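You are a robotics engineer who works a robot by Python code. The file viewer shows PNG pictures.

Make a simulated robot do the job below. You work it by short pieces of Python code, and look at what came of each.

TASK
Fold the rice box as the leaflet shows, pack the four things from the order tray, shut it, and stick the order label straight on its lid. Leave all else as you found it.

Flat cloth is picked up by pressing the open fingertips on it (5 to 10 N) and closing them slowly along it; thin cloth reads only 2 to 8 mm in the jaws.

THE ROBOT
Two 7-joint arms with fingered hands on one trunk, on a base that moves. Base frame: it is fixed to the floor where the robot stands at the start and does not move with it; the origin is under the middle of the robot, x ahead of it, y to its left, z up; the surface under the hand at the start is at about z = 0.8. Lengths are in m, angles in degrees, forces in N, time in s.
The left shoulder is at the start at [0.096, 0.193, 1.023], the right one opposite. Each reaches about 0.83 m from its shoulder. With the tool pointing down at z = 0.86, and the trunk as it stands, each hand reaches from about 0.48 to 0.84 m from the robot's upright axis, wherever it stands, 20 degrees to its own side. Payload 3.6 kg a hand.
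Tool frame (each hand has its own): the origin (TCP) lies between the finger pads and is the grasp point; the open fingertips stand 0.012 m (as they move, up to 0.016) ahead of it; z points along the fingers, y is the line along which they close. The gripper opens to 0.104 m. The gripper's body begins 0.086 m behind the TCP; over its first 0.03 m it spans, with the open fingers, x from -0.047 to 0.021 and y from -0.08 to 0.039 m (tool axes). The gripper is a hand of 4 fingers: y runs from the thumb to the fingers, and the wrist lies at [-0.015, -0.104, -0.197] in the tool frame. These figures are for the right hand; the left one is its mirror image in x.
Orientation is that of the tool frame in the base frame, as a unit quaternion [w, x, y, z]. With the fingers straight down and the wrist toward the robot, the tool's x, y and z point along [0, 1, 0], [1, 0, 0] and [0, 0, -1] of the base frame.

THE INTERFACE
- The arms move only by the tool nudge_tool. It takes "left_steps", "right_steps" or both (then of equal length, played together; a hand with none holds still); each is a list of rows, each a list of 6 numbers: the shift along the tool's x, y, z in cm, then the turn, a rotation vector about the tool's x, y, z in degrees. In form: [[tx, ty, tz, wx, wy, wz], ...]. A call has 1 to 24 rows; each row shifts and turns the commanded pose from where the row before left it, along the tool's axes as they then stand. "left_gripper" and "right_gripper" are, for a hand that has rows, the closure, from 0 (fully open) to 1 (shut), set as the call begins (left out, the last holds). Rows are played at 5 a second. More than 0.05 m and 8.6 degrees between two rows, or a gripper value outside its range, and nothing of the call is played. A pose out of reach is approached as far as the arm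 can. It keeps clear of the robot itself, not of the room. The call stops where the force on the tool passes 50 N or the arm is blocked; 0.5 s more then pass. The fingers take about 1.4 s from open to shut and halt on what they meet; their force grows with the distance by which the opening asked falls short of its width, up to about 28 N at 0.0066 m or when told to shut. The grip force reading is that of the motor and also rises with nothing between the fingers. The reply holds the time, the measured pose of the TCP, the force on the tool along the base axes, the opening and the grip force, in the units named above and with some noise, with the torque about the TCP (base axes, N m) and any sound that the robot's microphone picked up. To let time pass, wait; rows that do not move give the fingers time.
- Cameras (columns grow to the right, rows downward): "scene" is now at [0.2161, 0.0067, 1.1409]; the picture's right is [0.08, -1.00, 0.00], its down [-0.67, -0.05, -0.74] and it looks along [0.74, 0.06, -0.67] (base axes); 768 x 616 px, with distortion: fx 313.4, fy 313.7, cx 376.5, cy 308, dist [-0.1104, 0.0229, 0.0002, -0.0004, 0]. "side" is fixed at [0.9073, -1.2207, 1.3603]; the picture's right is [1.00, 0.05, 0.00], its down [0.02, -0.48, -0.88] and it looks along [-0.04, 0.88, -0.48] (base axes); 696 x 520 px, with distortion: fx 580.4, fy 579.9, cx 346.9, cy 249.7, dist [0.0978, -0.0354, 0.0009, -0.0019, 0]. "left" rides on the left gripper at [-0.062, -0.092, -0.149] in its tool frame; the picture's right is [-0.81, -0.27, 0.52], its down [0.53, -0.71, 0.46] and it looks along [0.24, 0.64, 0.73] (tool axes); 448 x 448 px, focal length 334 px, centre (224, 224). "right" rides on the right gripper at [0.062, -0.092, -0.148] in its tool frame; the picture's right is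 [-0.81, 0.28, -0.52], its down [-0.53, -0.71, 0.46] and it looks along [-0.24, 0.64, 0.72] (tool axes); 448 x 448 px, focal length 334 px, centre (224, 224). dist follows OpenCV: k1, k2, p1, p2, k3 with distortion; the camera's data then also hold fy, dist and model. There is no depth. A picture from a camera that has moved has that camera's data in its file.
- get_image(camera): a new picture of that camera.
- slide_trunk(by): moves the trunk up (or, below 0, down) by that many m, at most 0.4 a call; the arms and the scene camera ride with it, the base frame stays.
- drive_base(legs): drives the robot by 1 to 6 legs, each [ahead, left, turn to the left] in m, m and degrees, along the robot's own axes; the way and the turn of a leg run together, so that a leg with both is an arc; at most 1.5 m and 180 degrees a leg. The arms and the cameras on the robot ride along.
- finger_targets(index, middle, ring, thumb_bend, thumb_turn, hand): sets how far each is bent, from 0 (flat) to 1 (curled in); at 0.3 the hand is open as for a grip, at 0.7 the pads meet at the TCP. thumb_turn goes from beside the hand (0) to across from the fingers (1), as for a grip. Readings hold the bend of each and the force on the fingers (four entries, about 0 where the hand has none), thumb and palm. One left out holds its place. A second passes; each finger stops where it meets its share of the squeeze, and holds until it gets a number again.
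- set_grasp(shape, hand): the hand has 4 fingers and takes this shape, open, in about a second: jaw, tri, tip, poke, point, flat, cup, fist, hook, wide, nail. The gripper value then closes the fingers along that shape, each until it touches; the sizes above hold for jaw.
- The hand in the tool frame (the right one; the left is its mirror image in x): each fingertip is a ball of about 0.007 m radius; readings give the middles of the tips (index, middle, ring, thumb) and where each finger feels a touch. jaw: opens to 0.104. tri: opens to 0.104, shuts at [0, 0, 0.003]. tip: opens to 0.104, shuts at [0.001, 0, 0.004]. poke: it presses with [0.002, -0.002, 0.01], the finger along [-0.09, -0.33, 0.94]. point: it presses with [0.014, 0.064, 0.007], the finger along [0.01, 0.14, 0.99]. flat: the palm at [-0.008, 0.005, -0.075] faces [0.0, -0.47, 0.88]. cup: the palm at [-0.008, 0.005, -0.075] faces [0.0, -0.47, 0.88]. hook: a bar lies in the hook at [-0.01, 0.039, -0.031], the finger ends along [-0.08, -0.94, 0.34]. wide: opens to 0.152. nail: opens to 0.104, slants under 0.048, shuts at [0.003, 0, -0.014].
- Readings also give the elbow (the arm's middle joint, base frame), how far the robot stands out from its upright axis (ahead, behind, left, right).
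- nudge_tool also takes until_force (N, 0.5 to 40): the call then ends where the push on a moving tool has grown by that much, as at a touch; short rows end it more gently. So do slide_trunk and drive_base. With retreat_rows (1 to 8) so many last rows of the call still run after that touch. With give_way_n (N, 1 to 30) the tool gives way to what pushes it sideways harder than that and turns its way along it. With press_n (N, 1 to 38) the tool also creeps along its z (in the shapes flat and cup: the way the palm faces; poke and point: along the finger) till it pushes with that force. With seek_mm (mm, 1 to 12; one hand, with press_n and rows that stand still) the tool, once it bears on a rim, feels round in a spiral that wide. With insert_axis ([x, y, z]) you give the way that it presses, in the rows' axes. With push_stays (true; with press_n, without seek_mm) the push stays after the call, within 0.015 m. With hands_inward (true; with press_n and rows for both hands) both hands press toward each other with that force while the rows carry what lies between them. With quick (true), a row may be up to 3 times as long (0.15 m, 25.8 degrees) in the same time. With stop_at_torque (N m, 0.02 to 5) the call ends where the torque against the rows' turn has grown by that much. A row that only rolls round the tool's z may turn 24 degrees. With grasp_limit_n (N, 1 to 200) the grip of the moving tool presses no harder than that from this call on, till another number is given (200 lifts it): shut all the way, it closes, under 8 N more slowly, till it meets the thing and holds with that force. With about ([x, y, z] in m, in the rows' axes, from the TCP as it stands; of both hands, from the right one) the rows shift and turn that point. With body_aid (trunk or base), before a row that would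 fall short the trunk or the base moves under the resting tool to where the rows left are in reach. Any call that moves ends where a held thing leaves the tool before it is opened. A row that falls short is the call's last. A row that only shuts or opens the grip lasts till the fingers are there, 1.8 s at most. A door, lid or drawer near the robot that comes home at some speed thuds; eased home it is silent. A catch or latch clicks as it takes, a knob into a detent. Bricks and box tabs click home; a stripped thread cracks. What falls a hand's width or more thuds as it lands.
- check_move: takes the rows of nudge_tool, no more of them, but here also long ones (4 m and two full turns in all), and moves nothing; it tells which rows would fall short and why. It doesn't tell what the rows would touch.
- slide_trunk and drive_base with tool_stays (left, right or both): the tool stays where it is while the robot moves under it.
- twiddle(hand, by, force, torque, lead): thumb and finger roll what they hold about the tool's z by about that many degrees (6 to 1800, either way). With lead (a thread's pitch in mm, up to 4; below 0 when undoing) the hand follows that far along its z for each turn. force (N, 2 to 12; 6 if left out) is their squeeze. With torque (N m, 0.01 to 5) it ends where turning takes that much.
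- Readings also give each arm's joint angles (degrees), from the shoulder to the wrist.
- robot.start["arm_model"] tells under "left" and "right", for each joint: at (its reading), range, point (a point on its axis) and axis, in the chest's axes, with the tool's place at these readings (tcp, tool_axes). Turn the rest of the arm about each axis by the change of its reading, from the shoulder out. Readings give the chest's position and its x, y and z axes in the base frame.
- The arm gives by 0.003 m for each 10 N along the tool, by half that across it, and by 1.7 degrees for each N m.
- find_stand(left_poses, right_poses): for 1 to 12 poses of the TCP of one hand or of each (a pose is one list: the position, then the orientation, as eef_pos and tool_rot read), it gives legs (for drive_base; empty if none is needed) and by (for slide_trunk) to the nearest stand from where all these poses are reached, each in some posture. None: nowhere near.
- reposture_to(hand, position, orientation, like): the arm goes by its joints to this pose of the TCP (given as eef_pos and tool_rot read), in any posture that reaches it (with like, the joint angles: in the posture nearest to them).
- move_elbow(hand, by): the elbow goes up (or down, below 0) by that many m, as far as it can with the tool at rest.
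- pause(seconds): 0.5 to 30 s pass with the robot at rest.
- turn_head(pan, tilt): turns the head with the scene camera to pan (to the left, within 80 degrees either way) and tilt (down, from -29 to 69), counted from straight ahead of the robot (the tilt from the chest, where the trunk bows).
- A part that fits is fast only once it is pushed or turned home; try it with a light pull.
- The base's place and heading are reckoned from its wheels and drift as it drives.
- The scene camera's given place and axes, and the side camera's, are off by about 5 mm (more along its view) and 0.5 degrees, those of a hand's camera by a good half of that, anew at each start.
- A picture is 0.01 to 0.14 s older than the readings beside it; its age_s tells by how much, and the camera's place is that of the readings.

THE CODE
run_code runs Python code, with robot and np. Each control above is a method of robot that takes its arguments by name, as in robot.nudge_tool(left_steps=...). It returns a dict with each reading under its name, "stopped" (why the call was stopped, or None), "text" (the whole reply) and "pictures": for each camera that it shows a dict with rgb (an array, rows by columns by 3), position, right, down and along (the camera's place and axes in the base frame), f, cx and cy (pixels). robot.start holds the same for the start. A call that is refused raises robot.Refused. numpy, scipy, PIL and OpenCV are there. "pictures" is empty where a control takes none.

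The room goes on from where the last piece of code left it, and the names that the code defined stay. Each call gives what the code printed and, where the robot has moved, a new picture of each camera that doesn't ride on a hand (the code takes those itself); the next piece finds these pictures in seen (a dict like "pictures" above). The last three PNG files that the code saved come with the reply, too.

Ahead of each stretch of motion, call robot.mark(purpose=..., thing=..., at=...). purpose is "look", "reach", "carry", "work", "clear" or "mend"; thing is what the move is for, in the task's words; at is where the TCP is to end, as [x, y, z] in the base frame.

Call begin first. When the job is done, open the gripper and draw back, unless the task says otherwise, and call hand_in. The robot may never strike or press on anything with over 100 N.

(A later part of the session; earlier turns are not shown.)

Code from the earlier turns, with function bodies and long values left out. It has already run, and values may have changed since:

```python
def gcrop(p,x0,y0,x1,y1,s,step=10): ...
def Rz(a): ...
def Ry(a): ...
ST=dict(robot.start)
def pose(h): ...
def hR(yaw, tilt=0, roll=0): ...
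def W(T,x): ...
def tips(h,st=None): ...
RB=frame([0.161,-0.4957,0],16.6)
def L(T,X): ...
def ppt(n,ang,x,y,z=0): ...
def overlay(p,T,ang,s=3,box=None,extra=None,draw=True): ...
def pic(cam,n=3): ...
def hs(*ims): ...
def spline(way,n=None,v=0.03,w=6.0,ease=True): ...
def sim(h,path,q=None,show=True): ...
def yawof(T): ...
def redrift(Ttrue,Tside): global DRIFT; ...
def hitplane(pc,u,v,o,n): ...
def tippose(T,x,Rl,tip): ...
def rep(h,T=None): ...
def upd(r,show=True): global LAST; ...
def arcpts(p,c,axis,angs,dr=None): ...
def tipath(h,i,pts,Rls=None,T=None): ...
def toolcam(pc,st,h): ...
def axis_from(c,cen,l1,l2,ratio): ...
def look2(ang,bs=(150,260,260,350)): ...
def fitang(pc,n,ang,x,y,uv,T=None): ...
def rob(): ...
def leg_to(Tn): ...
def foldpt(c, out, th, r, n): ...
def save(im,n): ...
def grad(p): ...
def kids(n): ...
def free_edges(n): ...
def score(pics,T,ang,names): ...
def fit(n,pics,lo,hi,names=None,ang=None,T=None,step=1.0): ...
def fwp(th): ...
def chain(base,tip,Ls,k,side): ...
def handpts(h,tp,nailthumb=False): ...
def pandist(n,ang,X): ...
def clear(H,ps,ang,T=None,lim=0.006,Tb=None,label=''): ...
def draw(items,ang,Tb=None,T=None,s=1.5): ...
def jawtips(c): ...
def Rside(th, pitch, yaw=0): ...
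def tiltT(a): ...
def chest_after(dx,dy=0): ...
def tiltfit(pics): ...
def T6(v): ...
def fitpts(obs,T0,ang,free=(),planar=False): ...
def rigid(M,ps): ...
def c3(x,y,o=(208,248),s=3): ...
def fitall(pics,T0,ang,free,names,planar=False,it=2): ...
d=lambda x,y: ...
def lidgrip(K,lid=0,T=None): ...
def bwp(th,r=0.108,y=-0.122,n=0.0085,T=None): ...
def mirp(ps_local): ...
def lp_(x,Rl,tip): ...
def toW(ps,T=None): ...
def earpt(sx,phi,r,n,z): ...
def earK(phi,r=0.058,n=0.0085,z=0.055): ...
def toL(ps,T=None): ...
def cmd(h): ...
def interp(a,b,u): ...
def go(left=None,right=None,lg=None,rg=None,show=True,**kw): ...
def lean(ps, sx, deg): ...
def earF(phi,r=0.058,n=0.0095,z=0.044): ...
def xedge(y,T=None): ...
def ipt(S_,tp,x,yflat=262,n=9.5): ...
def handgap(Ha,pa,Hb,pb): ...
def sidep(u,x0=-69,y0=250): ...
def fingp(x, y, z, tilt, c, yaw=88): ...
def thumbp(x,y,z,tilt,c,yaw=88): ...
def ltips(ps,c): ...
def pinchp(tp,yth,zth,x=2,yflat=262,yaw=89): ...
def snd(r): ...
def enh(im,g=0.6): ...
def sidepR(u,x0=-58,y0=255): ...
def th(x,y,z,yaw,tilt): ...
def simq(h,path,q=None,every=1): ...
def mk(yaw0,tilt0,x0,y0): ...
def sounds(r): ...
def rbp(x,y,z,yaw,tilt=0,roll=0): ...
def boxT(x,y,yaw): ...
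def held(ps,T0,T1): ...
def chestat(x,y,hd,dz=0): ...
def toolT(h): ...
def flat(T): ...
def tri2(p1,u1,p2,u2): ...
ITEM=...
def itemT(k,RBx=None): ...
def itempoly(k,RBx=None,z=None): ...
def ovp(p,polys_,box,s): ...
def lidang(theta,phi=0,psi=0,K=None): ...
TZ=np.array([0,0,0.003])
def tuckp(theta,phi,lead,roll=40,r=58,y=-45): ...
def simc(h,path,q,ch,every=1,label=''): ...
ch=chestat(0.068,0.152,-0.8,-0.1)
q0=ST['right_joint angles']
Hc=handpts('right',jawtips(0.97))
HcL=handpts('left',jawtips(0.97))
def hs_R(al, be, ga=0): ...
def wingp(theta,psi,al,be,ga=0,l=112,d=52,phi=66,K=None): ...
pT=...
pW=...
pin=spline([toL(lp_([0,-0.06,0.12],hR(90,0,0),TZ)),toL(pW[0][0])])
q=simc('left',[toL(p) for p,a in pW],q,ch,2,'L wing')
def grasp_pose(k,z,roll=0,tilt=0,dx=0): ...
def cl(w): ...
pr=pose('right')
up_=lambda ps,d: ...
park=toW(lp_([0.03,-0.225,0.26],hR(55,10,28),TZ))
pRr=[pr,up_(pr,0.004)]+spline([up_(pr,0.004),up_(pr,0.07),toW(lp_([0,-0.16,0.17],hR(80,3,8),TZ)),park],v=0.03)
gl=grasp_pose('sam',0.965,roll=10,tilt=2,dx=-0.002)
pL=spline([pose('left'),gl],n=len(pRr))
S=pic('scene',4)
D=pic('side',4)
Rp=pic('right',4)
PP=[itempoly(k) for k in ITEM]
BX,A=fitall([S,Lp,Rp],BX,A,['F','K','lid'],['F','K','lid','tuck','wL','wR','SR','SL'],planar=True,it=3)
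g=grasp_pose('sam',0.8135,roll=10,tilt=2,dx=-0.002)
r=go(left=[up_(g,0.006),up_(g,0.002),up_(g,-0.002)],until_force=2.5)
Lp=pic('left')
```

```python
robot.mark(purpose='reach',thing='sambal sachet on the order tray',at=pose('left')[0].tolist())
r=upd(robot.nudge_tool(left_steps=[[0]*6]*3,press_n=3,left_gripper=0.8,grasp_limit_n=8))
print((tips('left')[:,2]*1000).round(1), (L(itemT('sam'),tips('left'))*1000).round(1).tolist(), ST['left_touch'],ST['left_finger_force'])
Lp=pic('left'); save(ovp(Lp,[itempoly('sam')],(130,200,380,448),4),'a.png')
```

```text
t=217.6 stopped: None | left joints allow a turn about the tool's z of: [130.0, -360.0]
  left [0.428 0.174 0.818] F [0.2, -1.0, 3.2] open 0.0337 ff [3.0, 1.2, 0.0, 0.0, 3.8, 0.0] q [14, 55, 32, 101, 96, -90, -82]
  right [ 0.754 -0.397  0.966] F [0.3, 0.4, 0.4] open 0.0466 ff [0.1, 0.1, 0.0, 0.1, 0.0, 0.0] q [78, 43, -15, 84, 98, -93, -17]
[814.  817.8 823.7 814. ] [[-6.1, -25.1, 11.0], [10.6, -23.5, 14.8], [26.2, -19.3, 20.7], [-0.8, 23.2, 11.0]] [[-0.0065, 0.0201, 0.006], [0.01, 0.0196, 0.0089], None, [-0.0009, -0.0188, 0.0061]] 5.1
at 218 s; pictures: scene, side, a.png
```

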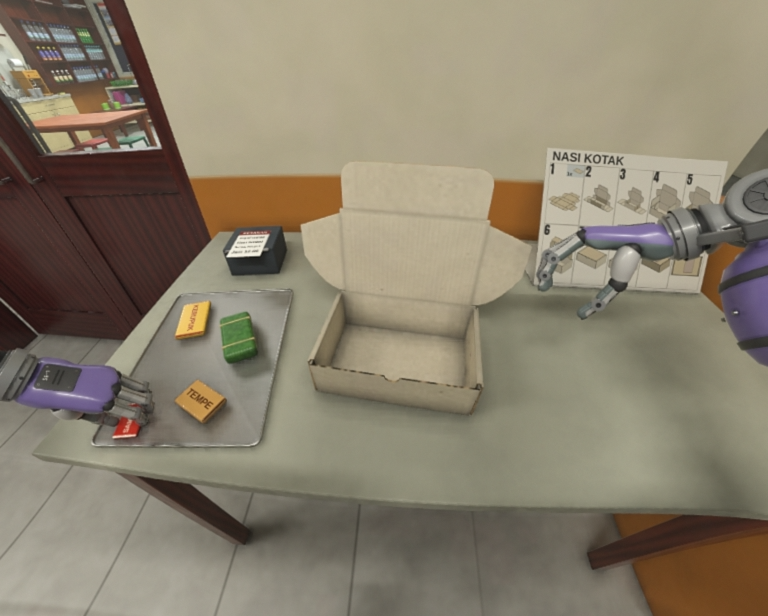

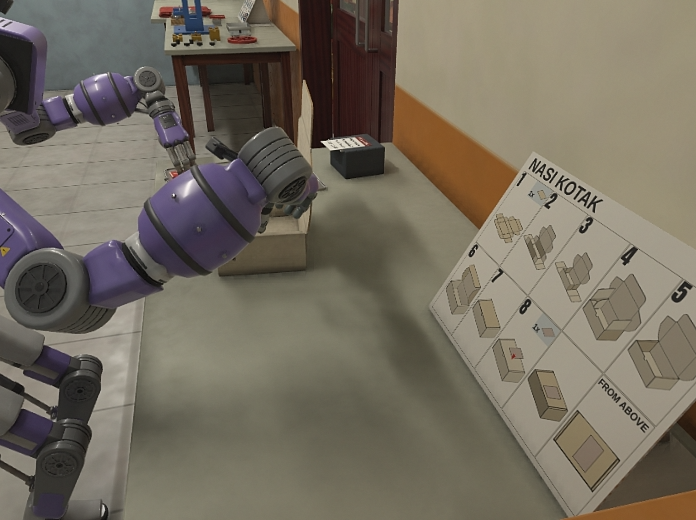

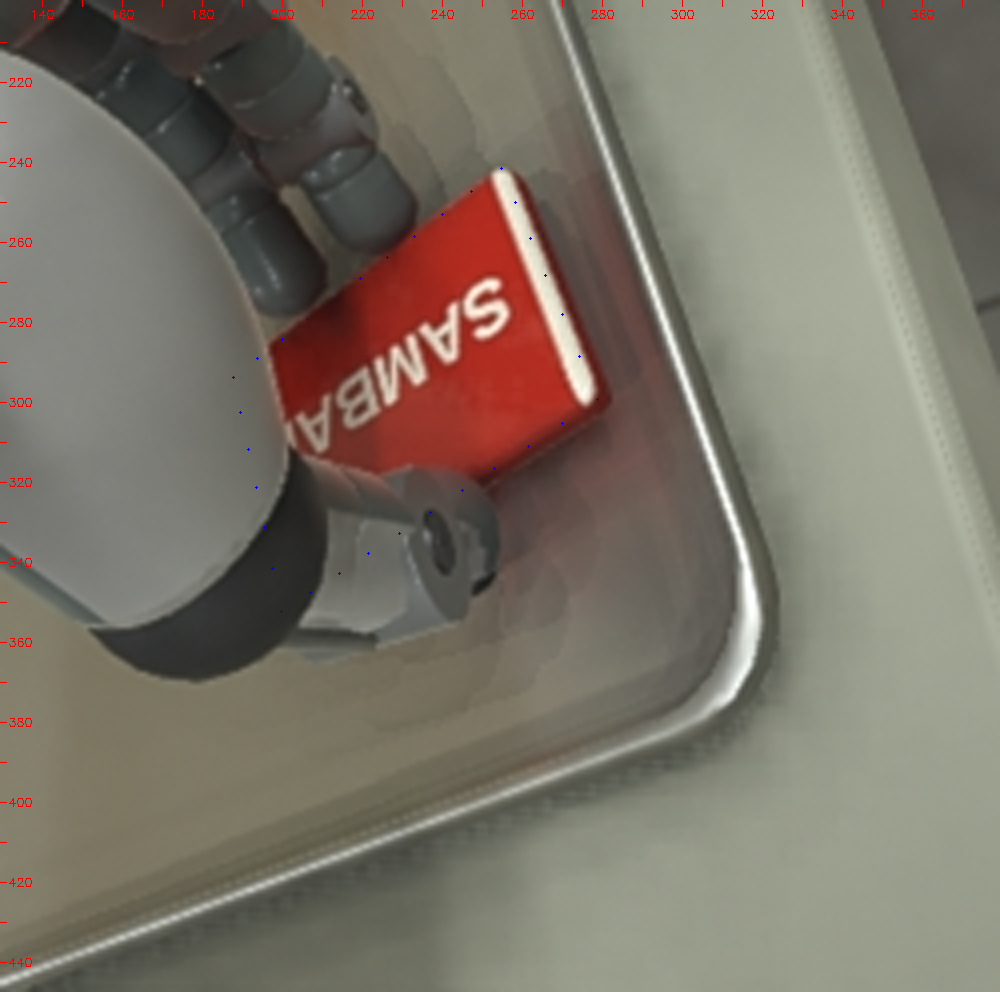

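```python
p0=pose('left')
robot.mark(purpose='carry',thing='sambal sachet',at=up_(p0,0.02)[0].tolist())
r=go(left=[up_(p0,0.003),up_(p0,0.010),up_(p0,0.020)],left_from=cmd('left'))
print(ST['left_touch'],ST['left_finger_force'],ST['left_fingertips'])
Lp=pic('left'); save(ovp(Lp,[itempoly('sam')],(130,200,380,448),4),'a.png')
```

```text
t=218.7 stopped: stopped in row 3 (left hand): the held thing left the tool; the commanded pose is now the measured one | left joints allow a turn about the tool's z of: [130.0, -360.0] stopped in row 3 (left hand): the held thing left the tool; the commanded pose is now the measured one
  left [0.427 0.173 0.828] F [-0.3, -0.2, 0.0] open 0.0231 ff [0.0, 0.0, 0.1, 0.0, 0.0, 0.0] q [14, 55, 33, 102, 97, -91, -81]
  right [ 0.754 -0.397  0.966] F [-0.3, 1.2, 0.4] open 0.0466 ff [0.0, 0.1, 0.1, 0.0, 0.0, 0.0] q [78, 43, -15, 84, 98, -93, -17]
[[-0.0065, 0.0201, 0.006], [0.01, 0.0196, 0.0089], None, [-0.0009, -0.0188, 0.0061]] 7.5 [[-0.005, 0.0174, 0.0034], [0.0103, 0.0183, 0.0029], [0.0277, 0.0183, -0.0004], [-0.0007, -0.0158, 0.0019]]
at 219 s; pictures: scene, side, a.png
```

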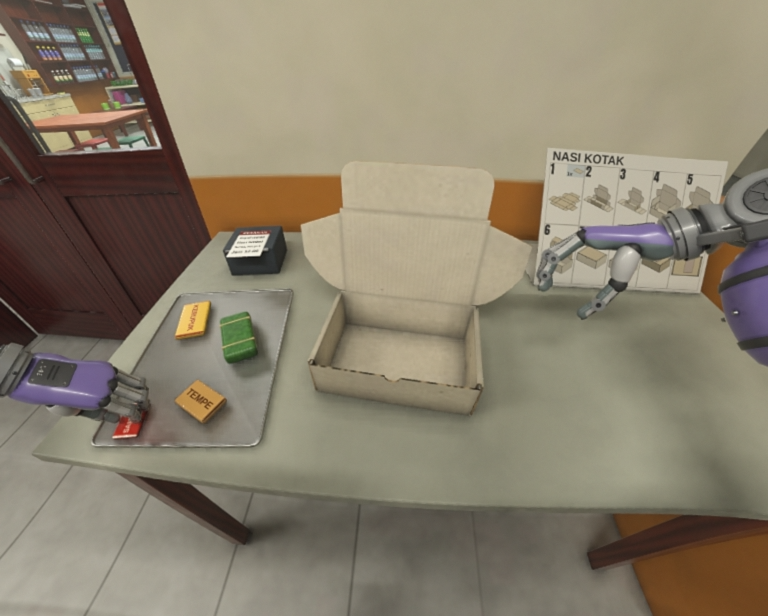

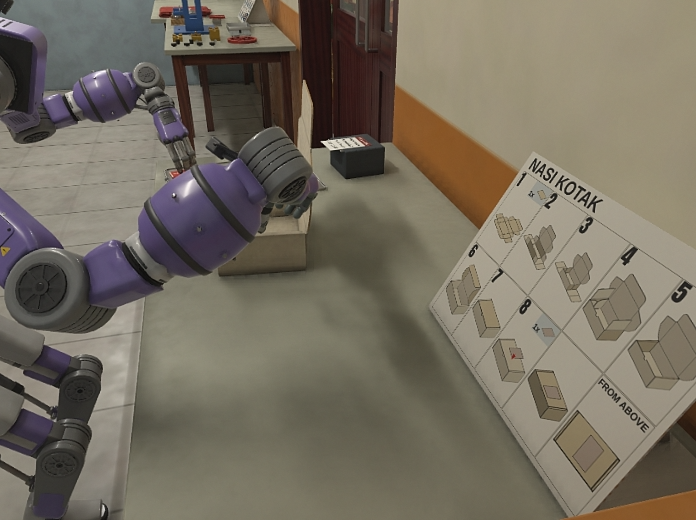

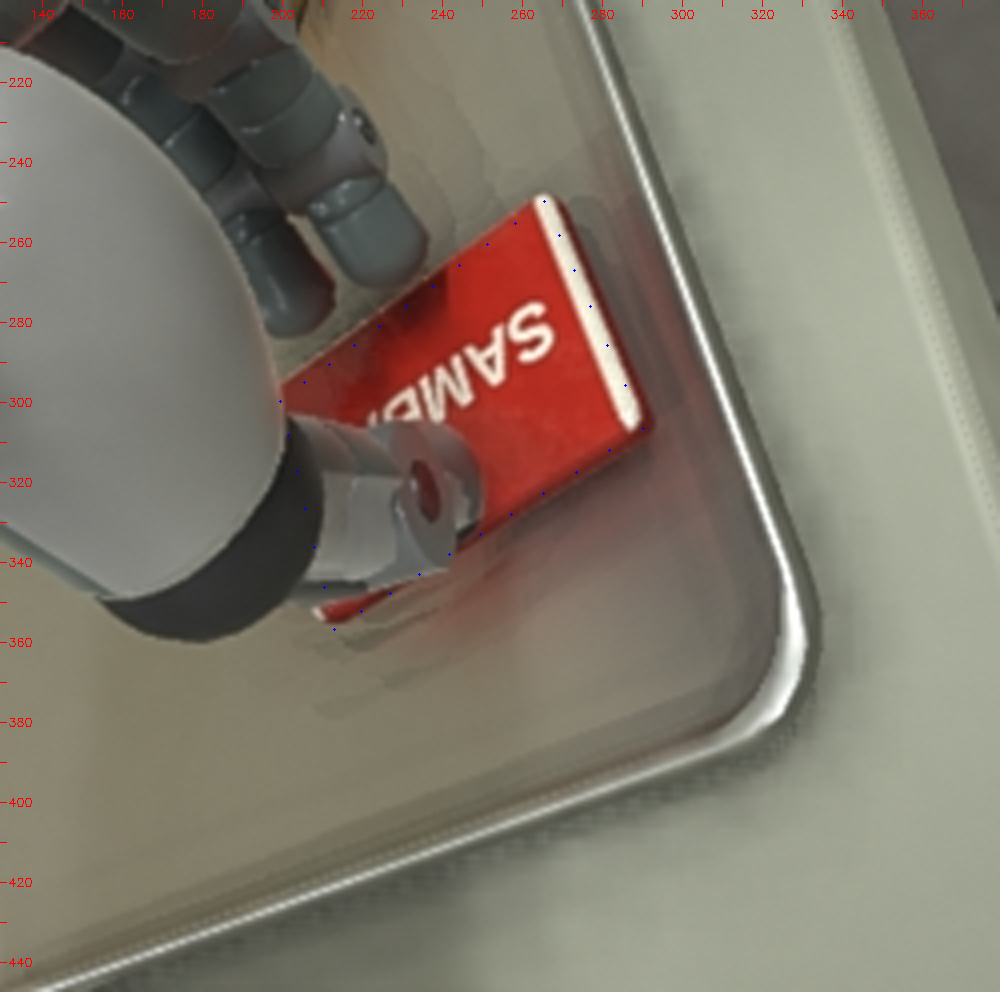

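```python
robot.mark(purpose='mend',thing='sambal sachet on the order tray',at=pose('left')[0].tolist())
r=upd(robot.set_grasp(shape='nail',hand='left'),False); print(ST['left_fingertips'],ST['left_opening'])
p0=pose('left'); g=grasp_pose('sam',0.826,roll=3,tilt=0,dx=0.003)
r=go(left=[interp(p0,g,0.5),g,g],lg=0.545)
print(ST['left_fingertips'],ST['left_opening'],ST['left_bend'])
print((L(itemT('sam'),tips('left'))*1000).round(1).tolist())
Lp=pic('left'); S=pic('scene'); D=pic('side'); Rp=pic('right')
save(hs(ovp(Lp,[itempoly('sam')],(100,170,380,448),3),gcrop(S,20,340,200,460,6)),'a.png')
```

```text
[[0.0, 0.0544, 0.0046], [0.0088, -0.004, -0.0438], [0.0254, -0.0073, -0.0531], [0.0002, -0.0573, 0.0029]] 0.0943
t=220.9 stopped: None | left joints allow a turn about the tool's z of: [120.0, -140.0]
  left [0.433 0.175 0.825] F [0.6, 0.6, -0.1] open 0.0561 ff [0.1, 0.1, 0.1, 0.1, 0.0, 0.0] q [20, 61, 24, 97, 98, -92, -78]
  right [ 0.754 -0.397  0.966] F [-0.1, 0.3, 0.4] open 0.0466 ff [0.0, 0.0, 0.1, 0.1, 0.1, 0.1] q [78, 43, -15, 84, 98, -93, -17]
[[-0.0001, 0.0315, -0.0069], [0.0093, -0.0032, -0.0474], [0.0248, -0.0078, -0.056], [-0.0002, -0.0327, -0.0093]] 0.0561 [0.56, 0.93, 0.95, 0.38, 1.0]
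[[3.1, -33.1, 29.1], [10.4, 1.6, 70.2], [25.4, 6.1, 79.6], [3.1, 31.1, 31.6]]
at 221 s; pictures: scene, side, a.png
```

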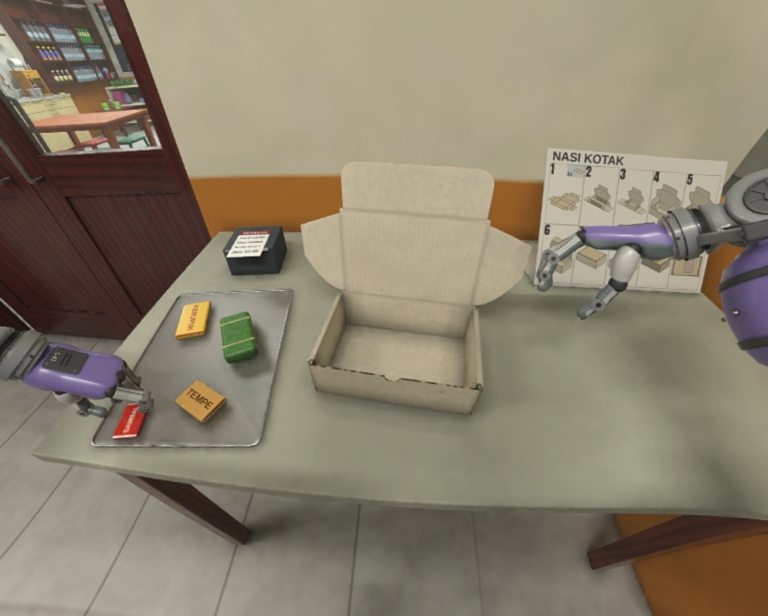

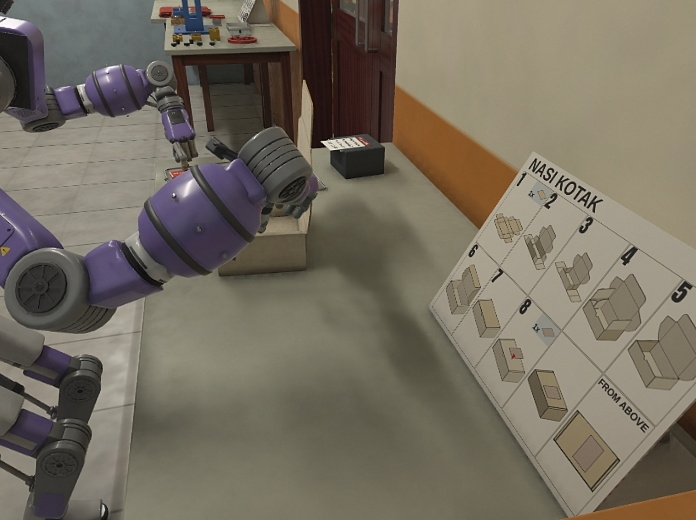

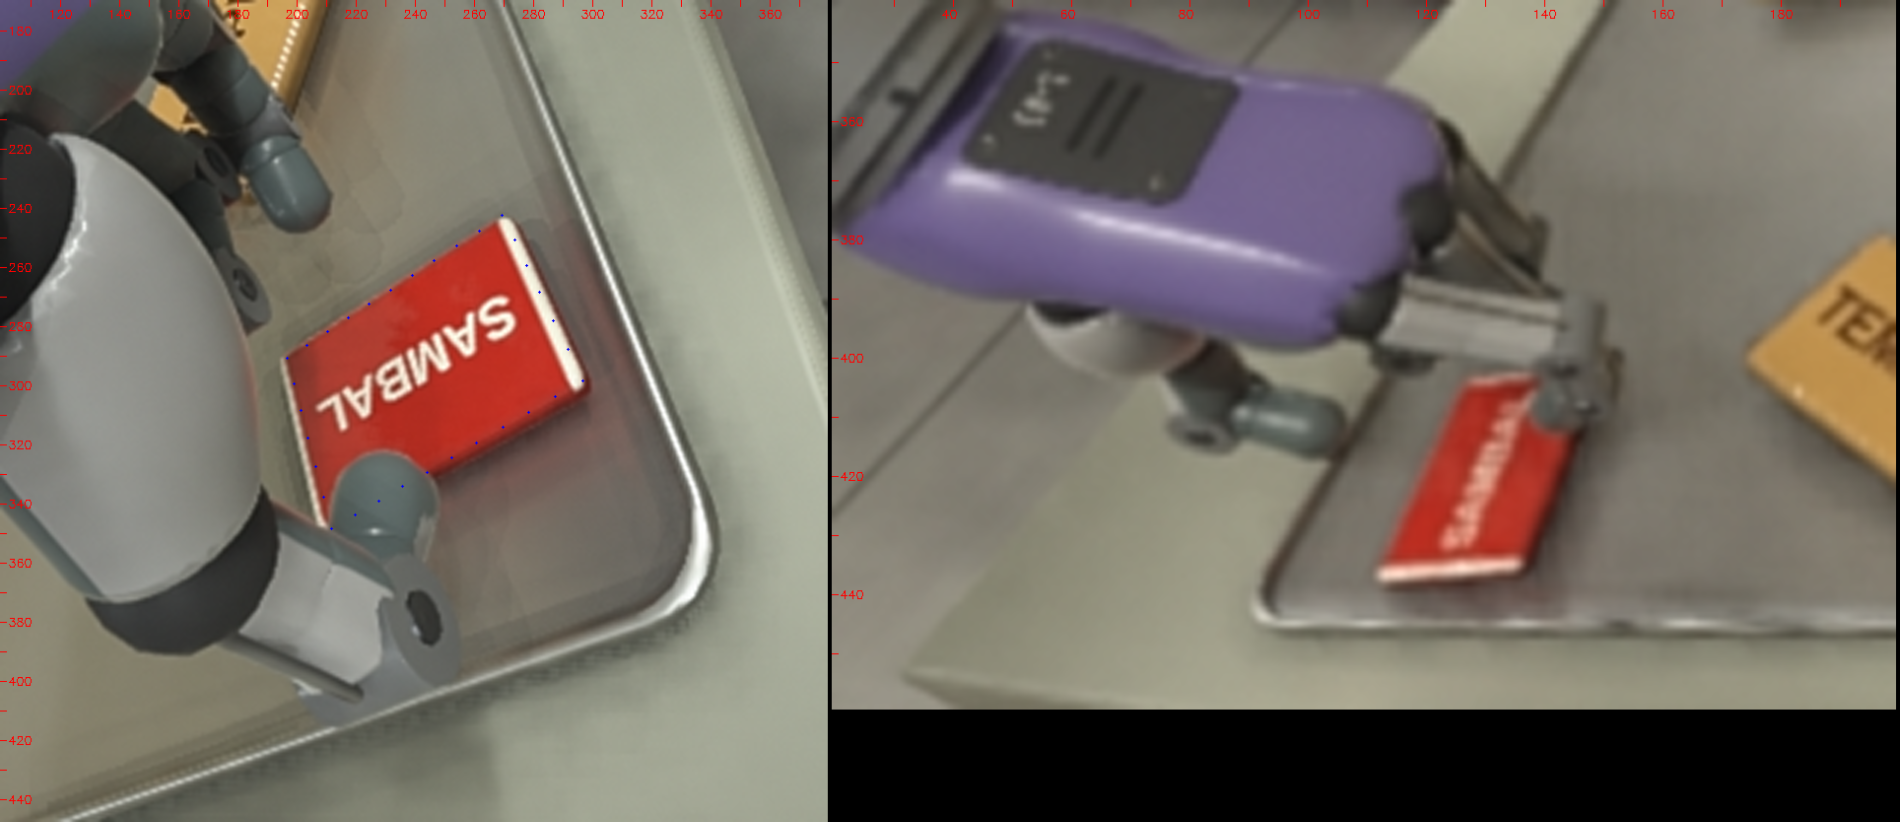

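```python
ITEM['sam']['c']=(ITEM['sam']['c'][0]+0.0003,ITEM['sam']['c'][1]-0.0012)
g=grasp_pose('sam',0.8045,roll=2,tilt=1.5,dx=0.0)
robot.mark(purpose='mend',thing='sambal sachet on the order tray',at=g[0].tolist())
r=go(left=[up_(g,0.010),up_(g,0.004),up_(g,0.0),up_(g,-0.003)],until_force=2.0,show=False)
print(r['stopped'],(tips('left')[:,2]*1000).round(1), (L(itemT('sam'),tips('left'))*1000).round(1).tolist(), r.get('left_touch'),ST['left_finger forces'])
r=upd(robot.nudge_tool(left_steps=[[0]*6]*3,press_n=3),False)
print((tips('left')[:,2]*1000).round(1), r.get('left_touch'),ST['left_finger forces'],ST['left_fingertips'])
Lp=pic('left'); save(ovp(Lp,[itempoly('sam')],(100,170,380,448),3),'a.png')
```

```text
None [816.7 849.3 856.9 815.5] [[-1.4, -28.3, 13.7], [6.8, 5.6, 46.3], [23.0, 10.1, 53.9], [-2.3, 32.8, 12.5]] None [0.0, 0.1, 0.0, 0.0, 0.0, 0.0]
[812.6 845.2 852.9 811.4] [None, None, None, [0.0024, -0.0256, -0.0062]] [0.0, 0.0, 0.0, 0.0, 1.5, 0.1] [[-0.0011, 0.0296, -0.0144], [0.0084, -0.0033, -0.0476], [0.0249, -0.0076, -0.0548], [-0.0019, -0.0315, -0.015]]
at 224 s; pictures: scene, side, a.png
```

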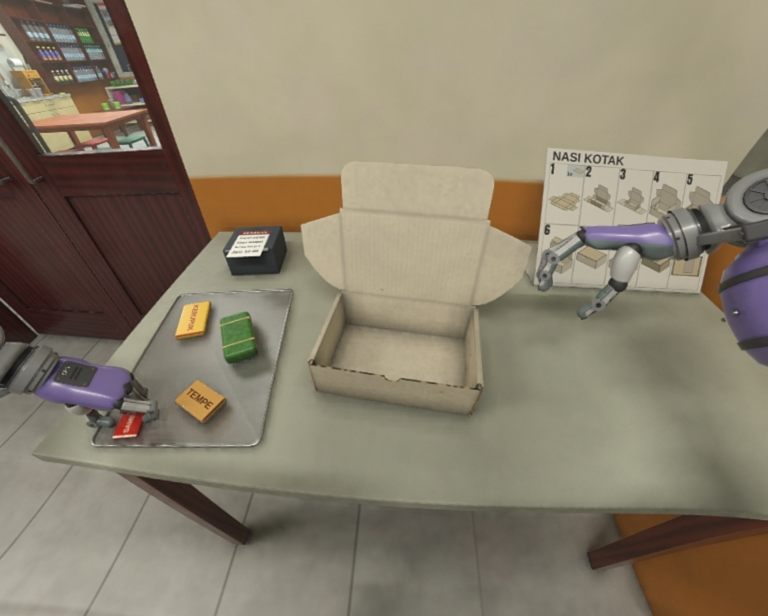

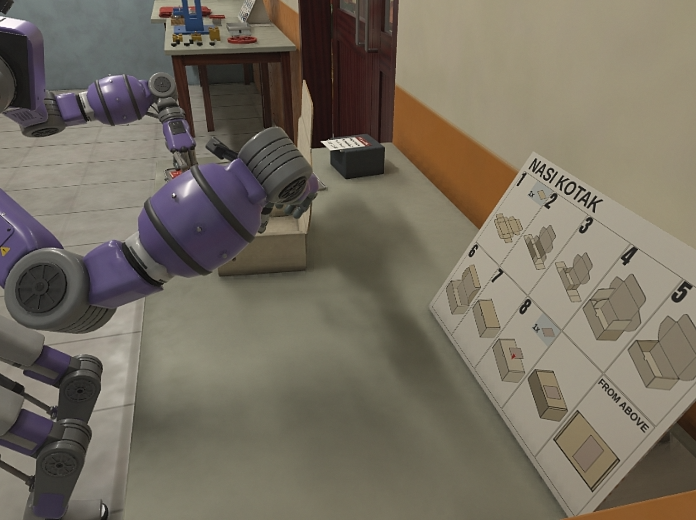

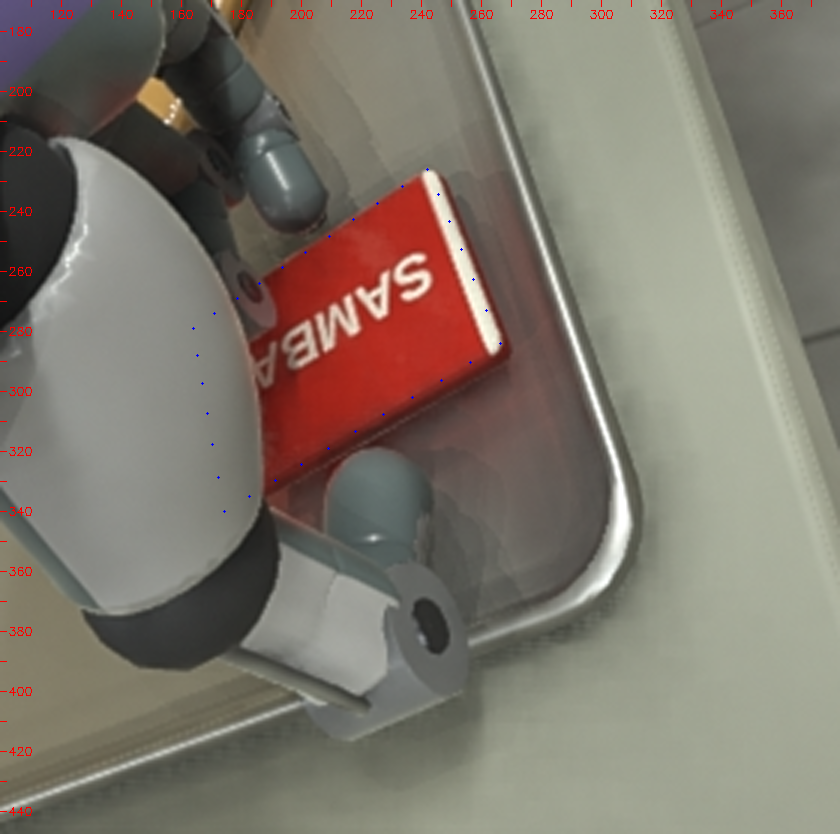

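```python
r=upd(robot.nudge_tool(left_steps=[[0]*6]*3,press_n=3,left_gripper=1.0,grasp_limit_n=5))
print((tips('left')[:,2]*1000).round(1), r.get('left_touch'),ST['left_fingertips'],ST['left_finger_force'])
Lp0=pic('left')
p0=pose('left')
robot.mark(purpose='carry',thing='sambal sachet',at=up_(p0,0.024)[0].tolist())
r=go(left=[up_(p0,0.006),up_(p0,0.014),up_(p0,0.024)],left_from=cmd('left'))
print(r.get('left_touch'),ST['left_finger_force'],ST['left_fingertips'])
Lp=pic('left'); save(hs(ovp(Lp0,[itempoly('sam')],(100,170,380,448),3),ovp(Lp,[itempoly('sam')],(100,170,380,448),3)),'a.png')
```

```text
t=225.5 stopped: None | left joints allow a turn about the tool's z of: [120.0, -340.0]
  left [0.431 0.175 0.797] F [-1.3, 1.2, 2.9] open 0.0351 ff [5.1, 0.1, 0.0, 0.0, 7.3, 0.1] q [20, 59, 21, 94, 98, -91, -81]
  right [ 0.754 -0.397  0.966] F [-0.3, -0.2, -0.1] open 0.0466 ff [0.1, 0.0, 0.1, 0.0, 0.0, 0.0] q [78, 43, -15, 84, 98, -93, -17]
[811.6 853.7 861.4 810.7] [[-0.001, 0.0197, -0.0133], None, None, [-0.0014, -0.0209, -0.0112]] [[-0.002, 0.0246, -0.0143], [0.0085, -0.0041, -0.0569], [0.0255, -0.0063, -0.064], [-0.0008, -0.0254, -0.0148]] 4.9
t=226.7 stopped: None | left joints allow a turn about the tool's z of: [120.0, -150.0]
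  left [0.43  0.175 0.821] F [-0.1, 0.6, 0.7] open 0.0347 ff [4.3, 0.1, 0.0, 0.0, 4.4, 0.0] q [20, 60, 23, 95, 100, -93, -79]
  right [ 0.754 -0.397  0.966] F [-0.7, -0.2, 0.0] open 0.0466 ff [0.1, 0.1, 0.0, 0.0, 0.0, 0.0] q [78, 43, -15, 84, 98, -93, -17]
[[-0.0008, 0.0189, -0.0118], None, None, [-0.0009, -0.0192, -0.0122]] 5.1 [[-0.002, 0.0246, -0.0143], [0.0096, -0.0018, -0.058], [0.0254, -0.0048, -0.065], [-0.0018, -0.0252, -0.0149]]
at 227 s; pictures: scene, side, a.png
```

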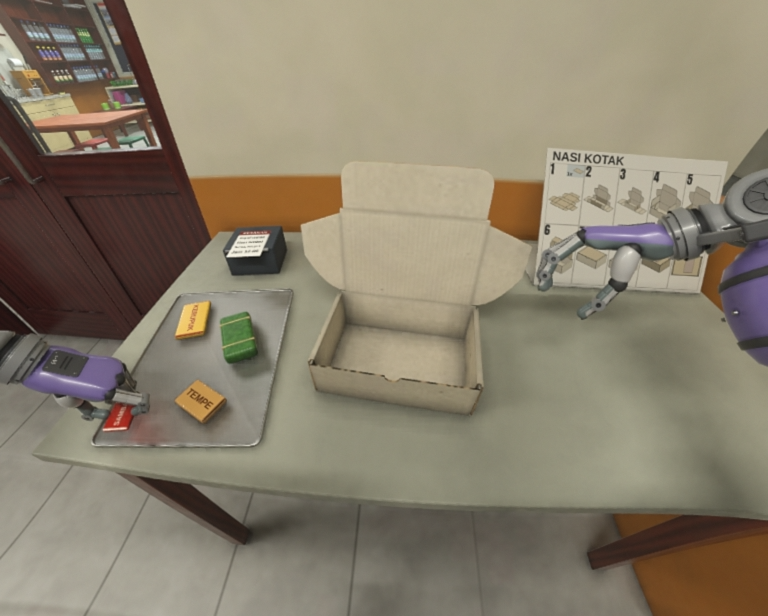

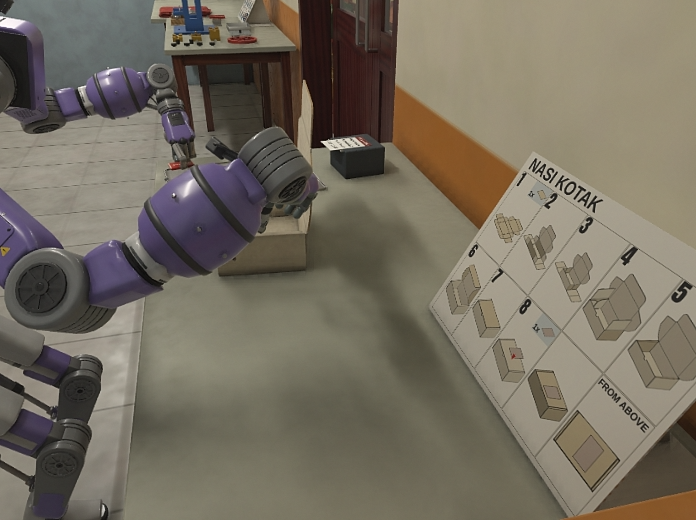

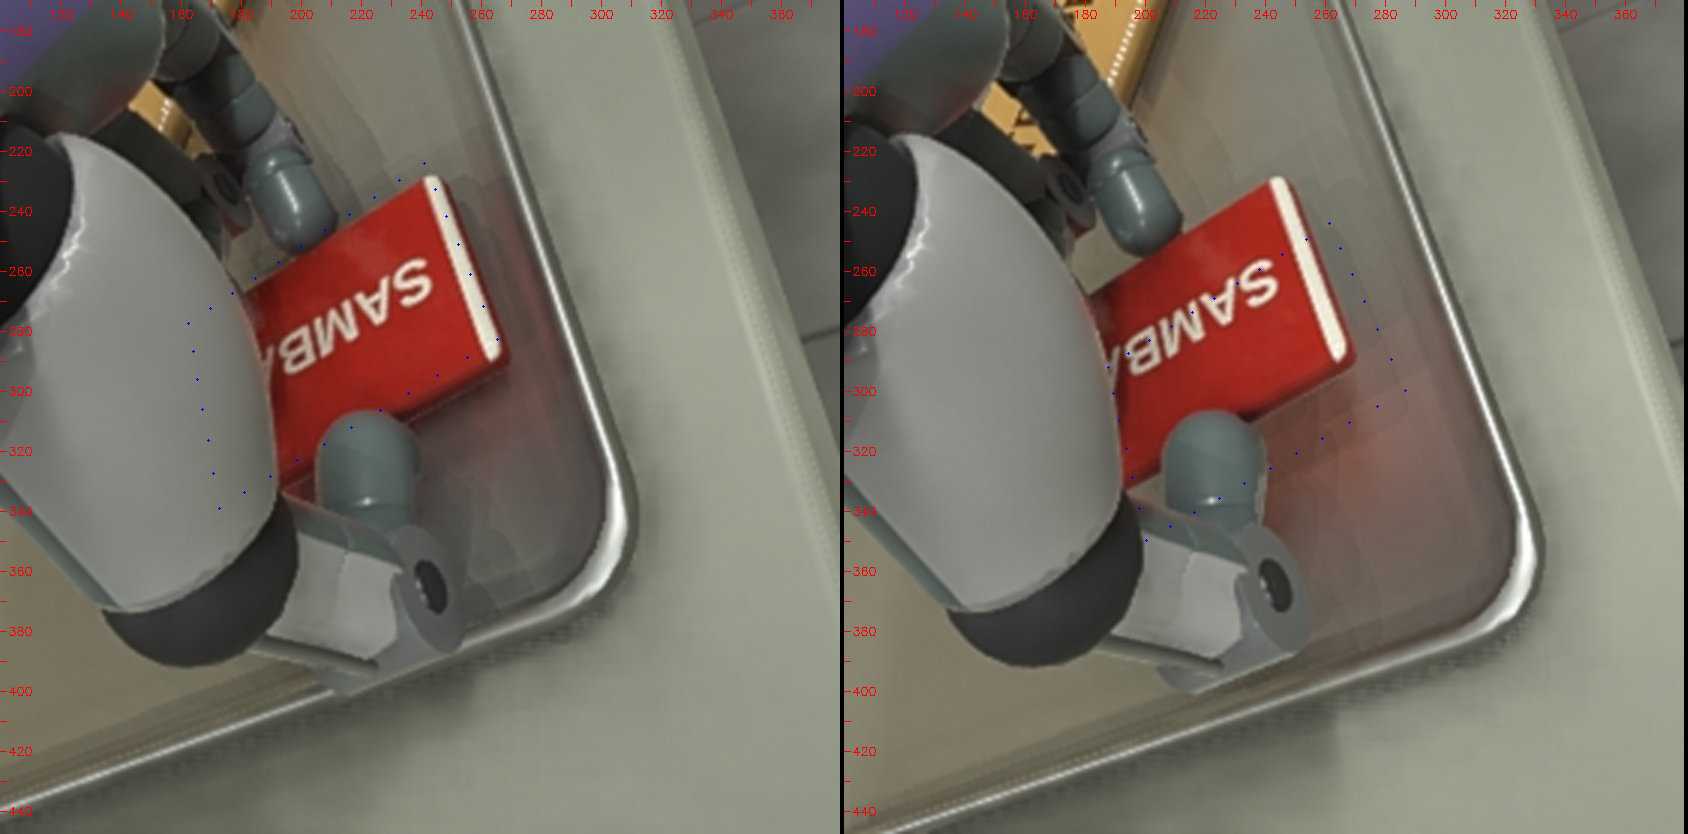

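```python
def boxpose(x,y,z,yaw=-90,tilt=0,roll=0): return (W(BX,np.array([x,y,z])/1000),BX[:3,:3]@hR(yaw,tilt,roll))
def carry_path(start,end,zc=0.925,v=0.032,lift=0.05,pre=0.03):
    # up, across, down, with rounded corners
    a,b=start[0],end[0]; d=b-a; d[2]=0; Ld=np.linalg.norm(d); u=d/Ld
    R=lambda k:interp(start,end,k)[1]
    w=[start,(a+[0,0,min(lift,0.03)],start[1]),(np.r_[(a+u*min(0.07,0.25*Ld))[:2],zc-0.02],R(0.25)),(np.r_[(a+d*0.55)[:2],zc],R(0.65)),(np.r_[(b-u*0.035)[:2],zc-0.008],R(0.97)),(np.r_[(b-u*0.003)[:2],b[2]+0.06],end[1]),(b+[0,0,pre],end[1])]
    return spline(w,v=v)
HN=handpts('left',np.array(ST['left_fingertips']),nailthumb=True)
pl=boxpose(-37,5,-5.0,-90,1.5,2)
pc=carry_path(pose('left'),pl,zc=0.925,pre=0.012)
sim('left',pc)
for ps in pc+[pl]: 
    res=clear(HN,ps,A,lim=0.015,label='') if True else None
```

```text
left worst 0.0 max step 16 end [ 86.  31. -60.  94.  86. -71. -47.]
 
 
 
 
 
 
 
 
 
 
 
 
 
 
 
 
 
 
 
 thD-base:13 idxD-base:15
 thD-base:1 idxD-base:3 thP-base:4 thD-table:4 idxD-table:6 thP-table:7 idxM-base:7 idxM-table:10
at 227 s; pictures: none, as the robot has not moved
```

```python
robot.mark(purpose='carry',thing='sambal sachet',at=pl[0].tolist())
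r=go(left=pc,show=False); print(r['stopped'],ST['left_finger forces'])
assert not r['stopped']
r=go(left=[up_(pl,0.005),up_(pl,0.001),up_(pl,-0.002)],until_force=1.5,show=False); print(r['stopped']); rep('left')
p0=pose('left')
gT=grasp_pose('tem',0.86,roll=10,tilt=2,dx=-0.003)
robot.mark(purpose='clear',thing='sambal sachet',at=up_(p0,0.05)[0].tolist())
r=go(left=[up_(p0,0.001),up_(p0,0.003)],lg=0.56,show=False); rep('left')
robot.mark(purpose='reach',thing='tempe on the order tray',at=gT[0].tolist())
pb=carry_path(pose('left'),gT,zc=0.925,pre=0.0)[:]
w=[pose('left'),up_(p0,0.05),boxpose(-45,35,112,-84,1,4),boxpose(-90,150,122,-55,2,8),up_(gT,0.025),gT]
pb=spline(w,v=0.034)
for ps in pb:
    res=None
sim('left',pb)
r=go(left=pb)
S=pic('scene',4); Lp=pic('left',4); Rp=pic('right',4)
save(hs(ovp(Lp,[itempoly('tem')],(100,150,400,448),3),overlay(S,BX,A,4,(300,280,500,430),draw=False)),'a.png')
```

```text
None [3.8, 0.0, 0.0, 0.0, 4.1, 0.0]
None
left tips(box mm) [[-39.4, -19.9, 7.8], [-29.2, 7.4, 51.3], [-13.6, 10.6, 58.7], [-39.3, 29.9, 7.4]] F(box) [-0.5 -0.4  0.7] ff [4.5, 0.1, 0.0, 0.0, 4.6, 0.1]
   tool tips [[-0.002, 0.0246, -0.0143], [0.0096, -0.0018, -0.058], [0.0254, -0.0048, -0.065], [-0.0018, -0.0252, -0.0149]] touch [[-0.0016, 0.0206, -0.012], None, None, [-0.001, -0.0191, -0.0118]]
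left tips(box mm) [[-40.1, -20.8, 9.4], [-29.5, 8.7, 53.0], [-13.9, 11.9, 60.4], [-39.4, 33.5, 9.5]] F(box) [-0.1  0.7 -0.5] ff [0.1, 0.0, 0.0, 0.1, 0.0, 0.1]
   tool tips [[-0.0025, 0.0268, -0.0142], [0.0096, -0.0018, -0.058], [0.0254, -0.0048, -0.065], [-0.0016, -0.0275, -0.0153]] touch None
left worst 0.0 max step 8 end [ 59.  97. -46. 135.  52. -41.  32.]
t=237.2 stopped: None | left joints allow a turn about the tool's z of: [210.0, -60.0]
  left [0.503 0.09  0.86 ] F [1.0, -0.4, 0.2] open 0.0456 ff [0.0, 0.0, 0.0, 0.0, 0.1, 0.1] q [15, 59, 19, 134, 55, -71, 3]
  right [ 0.754 -0.397  0.967] F [-0.2, -0.2, -0.2] open 0.0466 ff [0.1, 0.1, 0.0, 0.0, 0.1, 0.0] q [78, 43, -15, 84, 98, -93, -17]
at 237 s; pictures: scene, side, a.png
```

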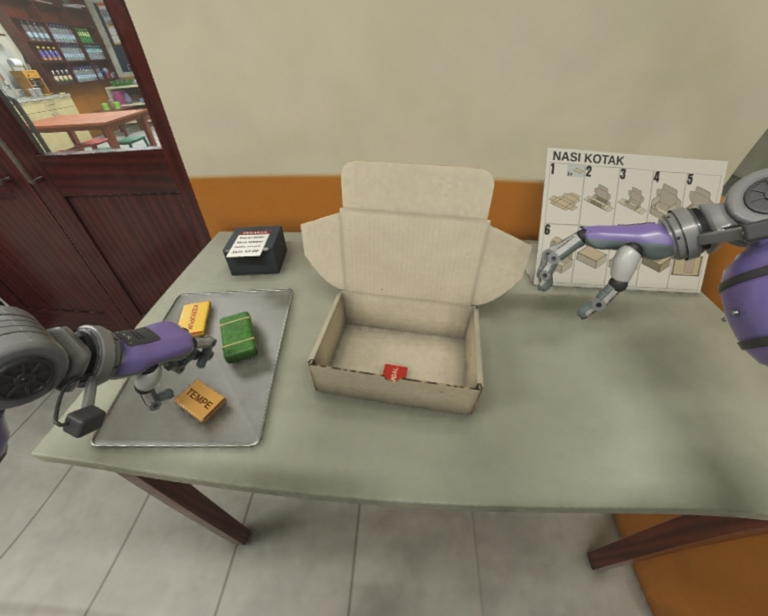

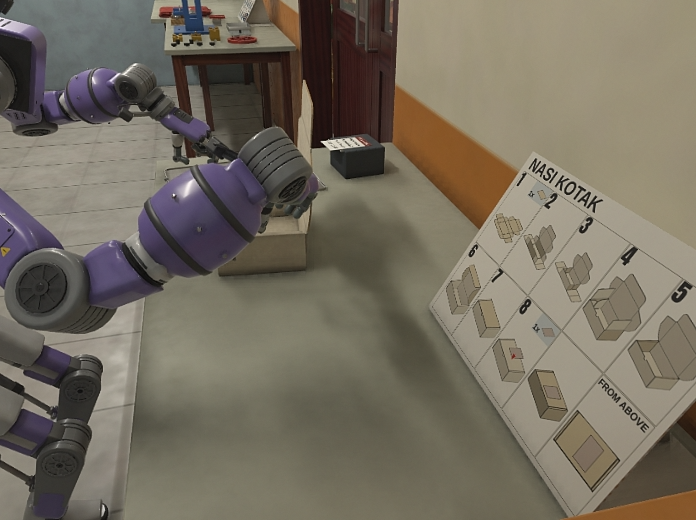

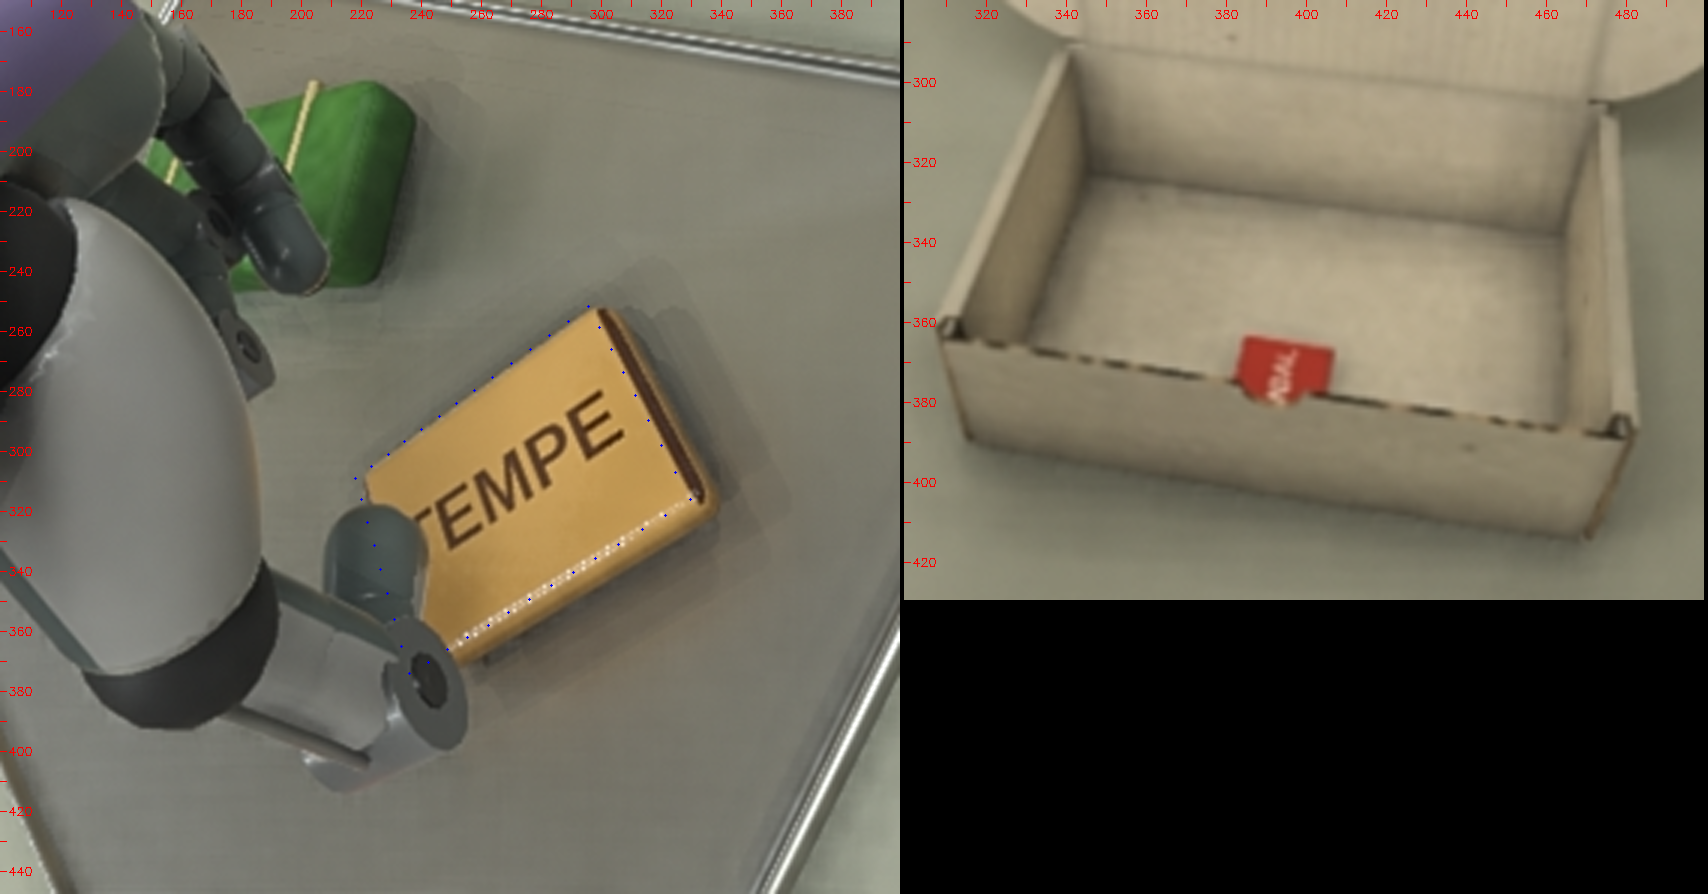

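```python
ITEM['tem']['c']=(ITEM['tem']['c'][0]-0.001,ITEM['tem']['c'][1]-0.001)
def pick(k,roll=8,tilt=1,dx=-0.002,extra=0.014,lim=8,z=0.8145,touch=True):
    it=ITEM[k]; g=grasp_pose(k,z,roll=roll,tilt=tilt,dx=dx); p0=pose('left')
    r=go(left=[interp(p0,up_(g,0.02),0.5),up_(g,0.02),up_(g,0.007)],lg=cl(it['w']/1000+extra),show=False)
    if touch: r=go(left=[up_(g,0.002),up_(g,-0.003)],until_force=2.0,show=False)
    else: r=go(left=[g],show=False)
    print(r['stopped'],(tips('left')[:,2]*1000).round(1), (L(itemT(k),tips('left'))*1000).round(1).tolist(), r.get('left_touch'))
    return g
def shut(lim,press=True):
    kw=dict(press_n=2) if press else {}
    r=upd(robot.nudge_tool(left_steps=[[0]*6]*2,left_gripper=1.0,grasp_limit_n=lim,**kw),False)
    print('shut',(tips('left')[:,2]*1000).round(1),ST['left_opening'],ST['left_finger_force'],ST['left_finger forces'],r.get('left_touch'),ST['left_fingertips']); return r
robot.mark(purpose='reach',thing='tempe on the order tray',at=grasp_pose('tem',0.8145)[0].tolist())
r=upd(robot.set_grasp(shape='jaw',hand='left'),False)
g=pick('tem'); r=shut(8)
p0=pose('left')
robot.mark(purpose='carry',thing='tempe',at=up_(p0,0.024)[0].tolist())
r=go(left=[up_(p0,0.006),up_(p0,0.014),up_(p0,0.024)],left_from=cmd('left'))
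print(r.get('left_touch'),ST['left_finger_force'],ST['left_fingertips'])
Lp=pic('left'); save(ovp(Lp,[itempoly('tem')],(100,150,400,448),3),'a.png')
```

```text
t=240.5 stopped: stopped in row 2 (left hand): the force on the tool changed by as much as was asked; the commanded pose now lies on the row's line, as far along as the tool got | left joints allow a turn about the tool's z of: [210.0, -160.0] stopped in row 2 (left hand): the force on the tool changed by as much as was asked; the commanded pose now lies on the row's line, as far along as the tool got
  left [0.502 0.088 0.817] F [-0.3, 0.9, 0.1] open 0.0615 ff [0.0, 0.0, 0.0, 0.0, 0.9, 0.0] q [14, 57, 13, 130, 52, -67, 2]
  right [ 0.754 -0.397  0.966] F [0.1, -0.2, 0.6] open 0.0466 ff [0.1, 0.0, 0.0, 0.1, 0.0, 0.0] q [78, 43, -15, 84, 98, -93, -17]
stopped in row 2 (left hand): the force on the tool changed by as much as was asked; the commanded pose now lies on the row's line, as far along as the tool got [812.4 814.8 821.  812.9] [[-7.8, -38.1, 9.4], [8.9, -37.6, 11.8], [24.7, -38.0, 18.0], [-2.3, 39.8, 9.9]] [None, None, None, [-0.0041, -0.0428, 0.0121]]
shut [812.7 815.2 819.7 813.1] 0.0439 8.2 [4.1, 2.1, 3.0, 0.1, 9.0, 0.1] [[-0.0056, 0.0224, 0.0041], [0.0109, 0.0233, 0.004], [0.0266, 0.0228, 0.0054], [-0.0006, -0.028, 0.0043]] [[-0.0056, 0.0281, 0.0038], [0.0109, 0.0283, 0.0035], [0.0281, 0.025, 0.0013], [0.0001, -0.032, 0.0033]]
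t=243.0 stopped: None | left joints allow a turn about the tool's z of: [210.0, -70.0]
  left [0.503 0.088 0.84 ] F [0.2, -0.2, -0.4] open 0.0442 ff [4.1, 1.9, 2.2, 0.0, 7.9, 0.0] q [15, 59, 16, 132, 55, -70, 3]
  right [ 0.754 -0.397  0.966] F [0.0, 0.2, -0.3] open 0.0466 ff [0.1, 0.1, 0.1, 0.1, 0.0, 0.1] q [78, 43, -15, 84, 98, -93, -17]
[[-0.0065, 0.0233, 0.0039], [0.011, 0.0228, 0.0038], [0.0304, 0.0218, 0.0079], [-0.001, -0.0267, 0.0028]] 7.8 [[-0.0056, 0.0281, 0.0038], [0.011, 0.028, 0.0035], [0.0281, 0.0234, -0.0002], [0.0001, -0.032, 0.0033]]
at 243 s; pictures: scene, side, a.png
```

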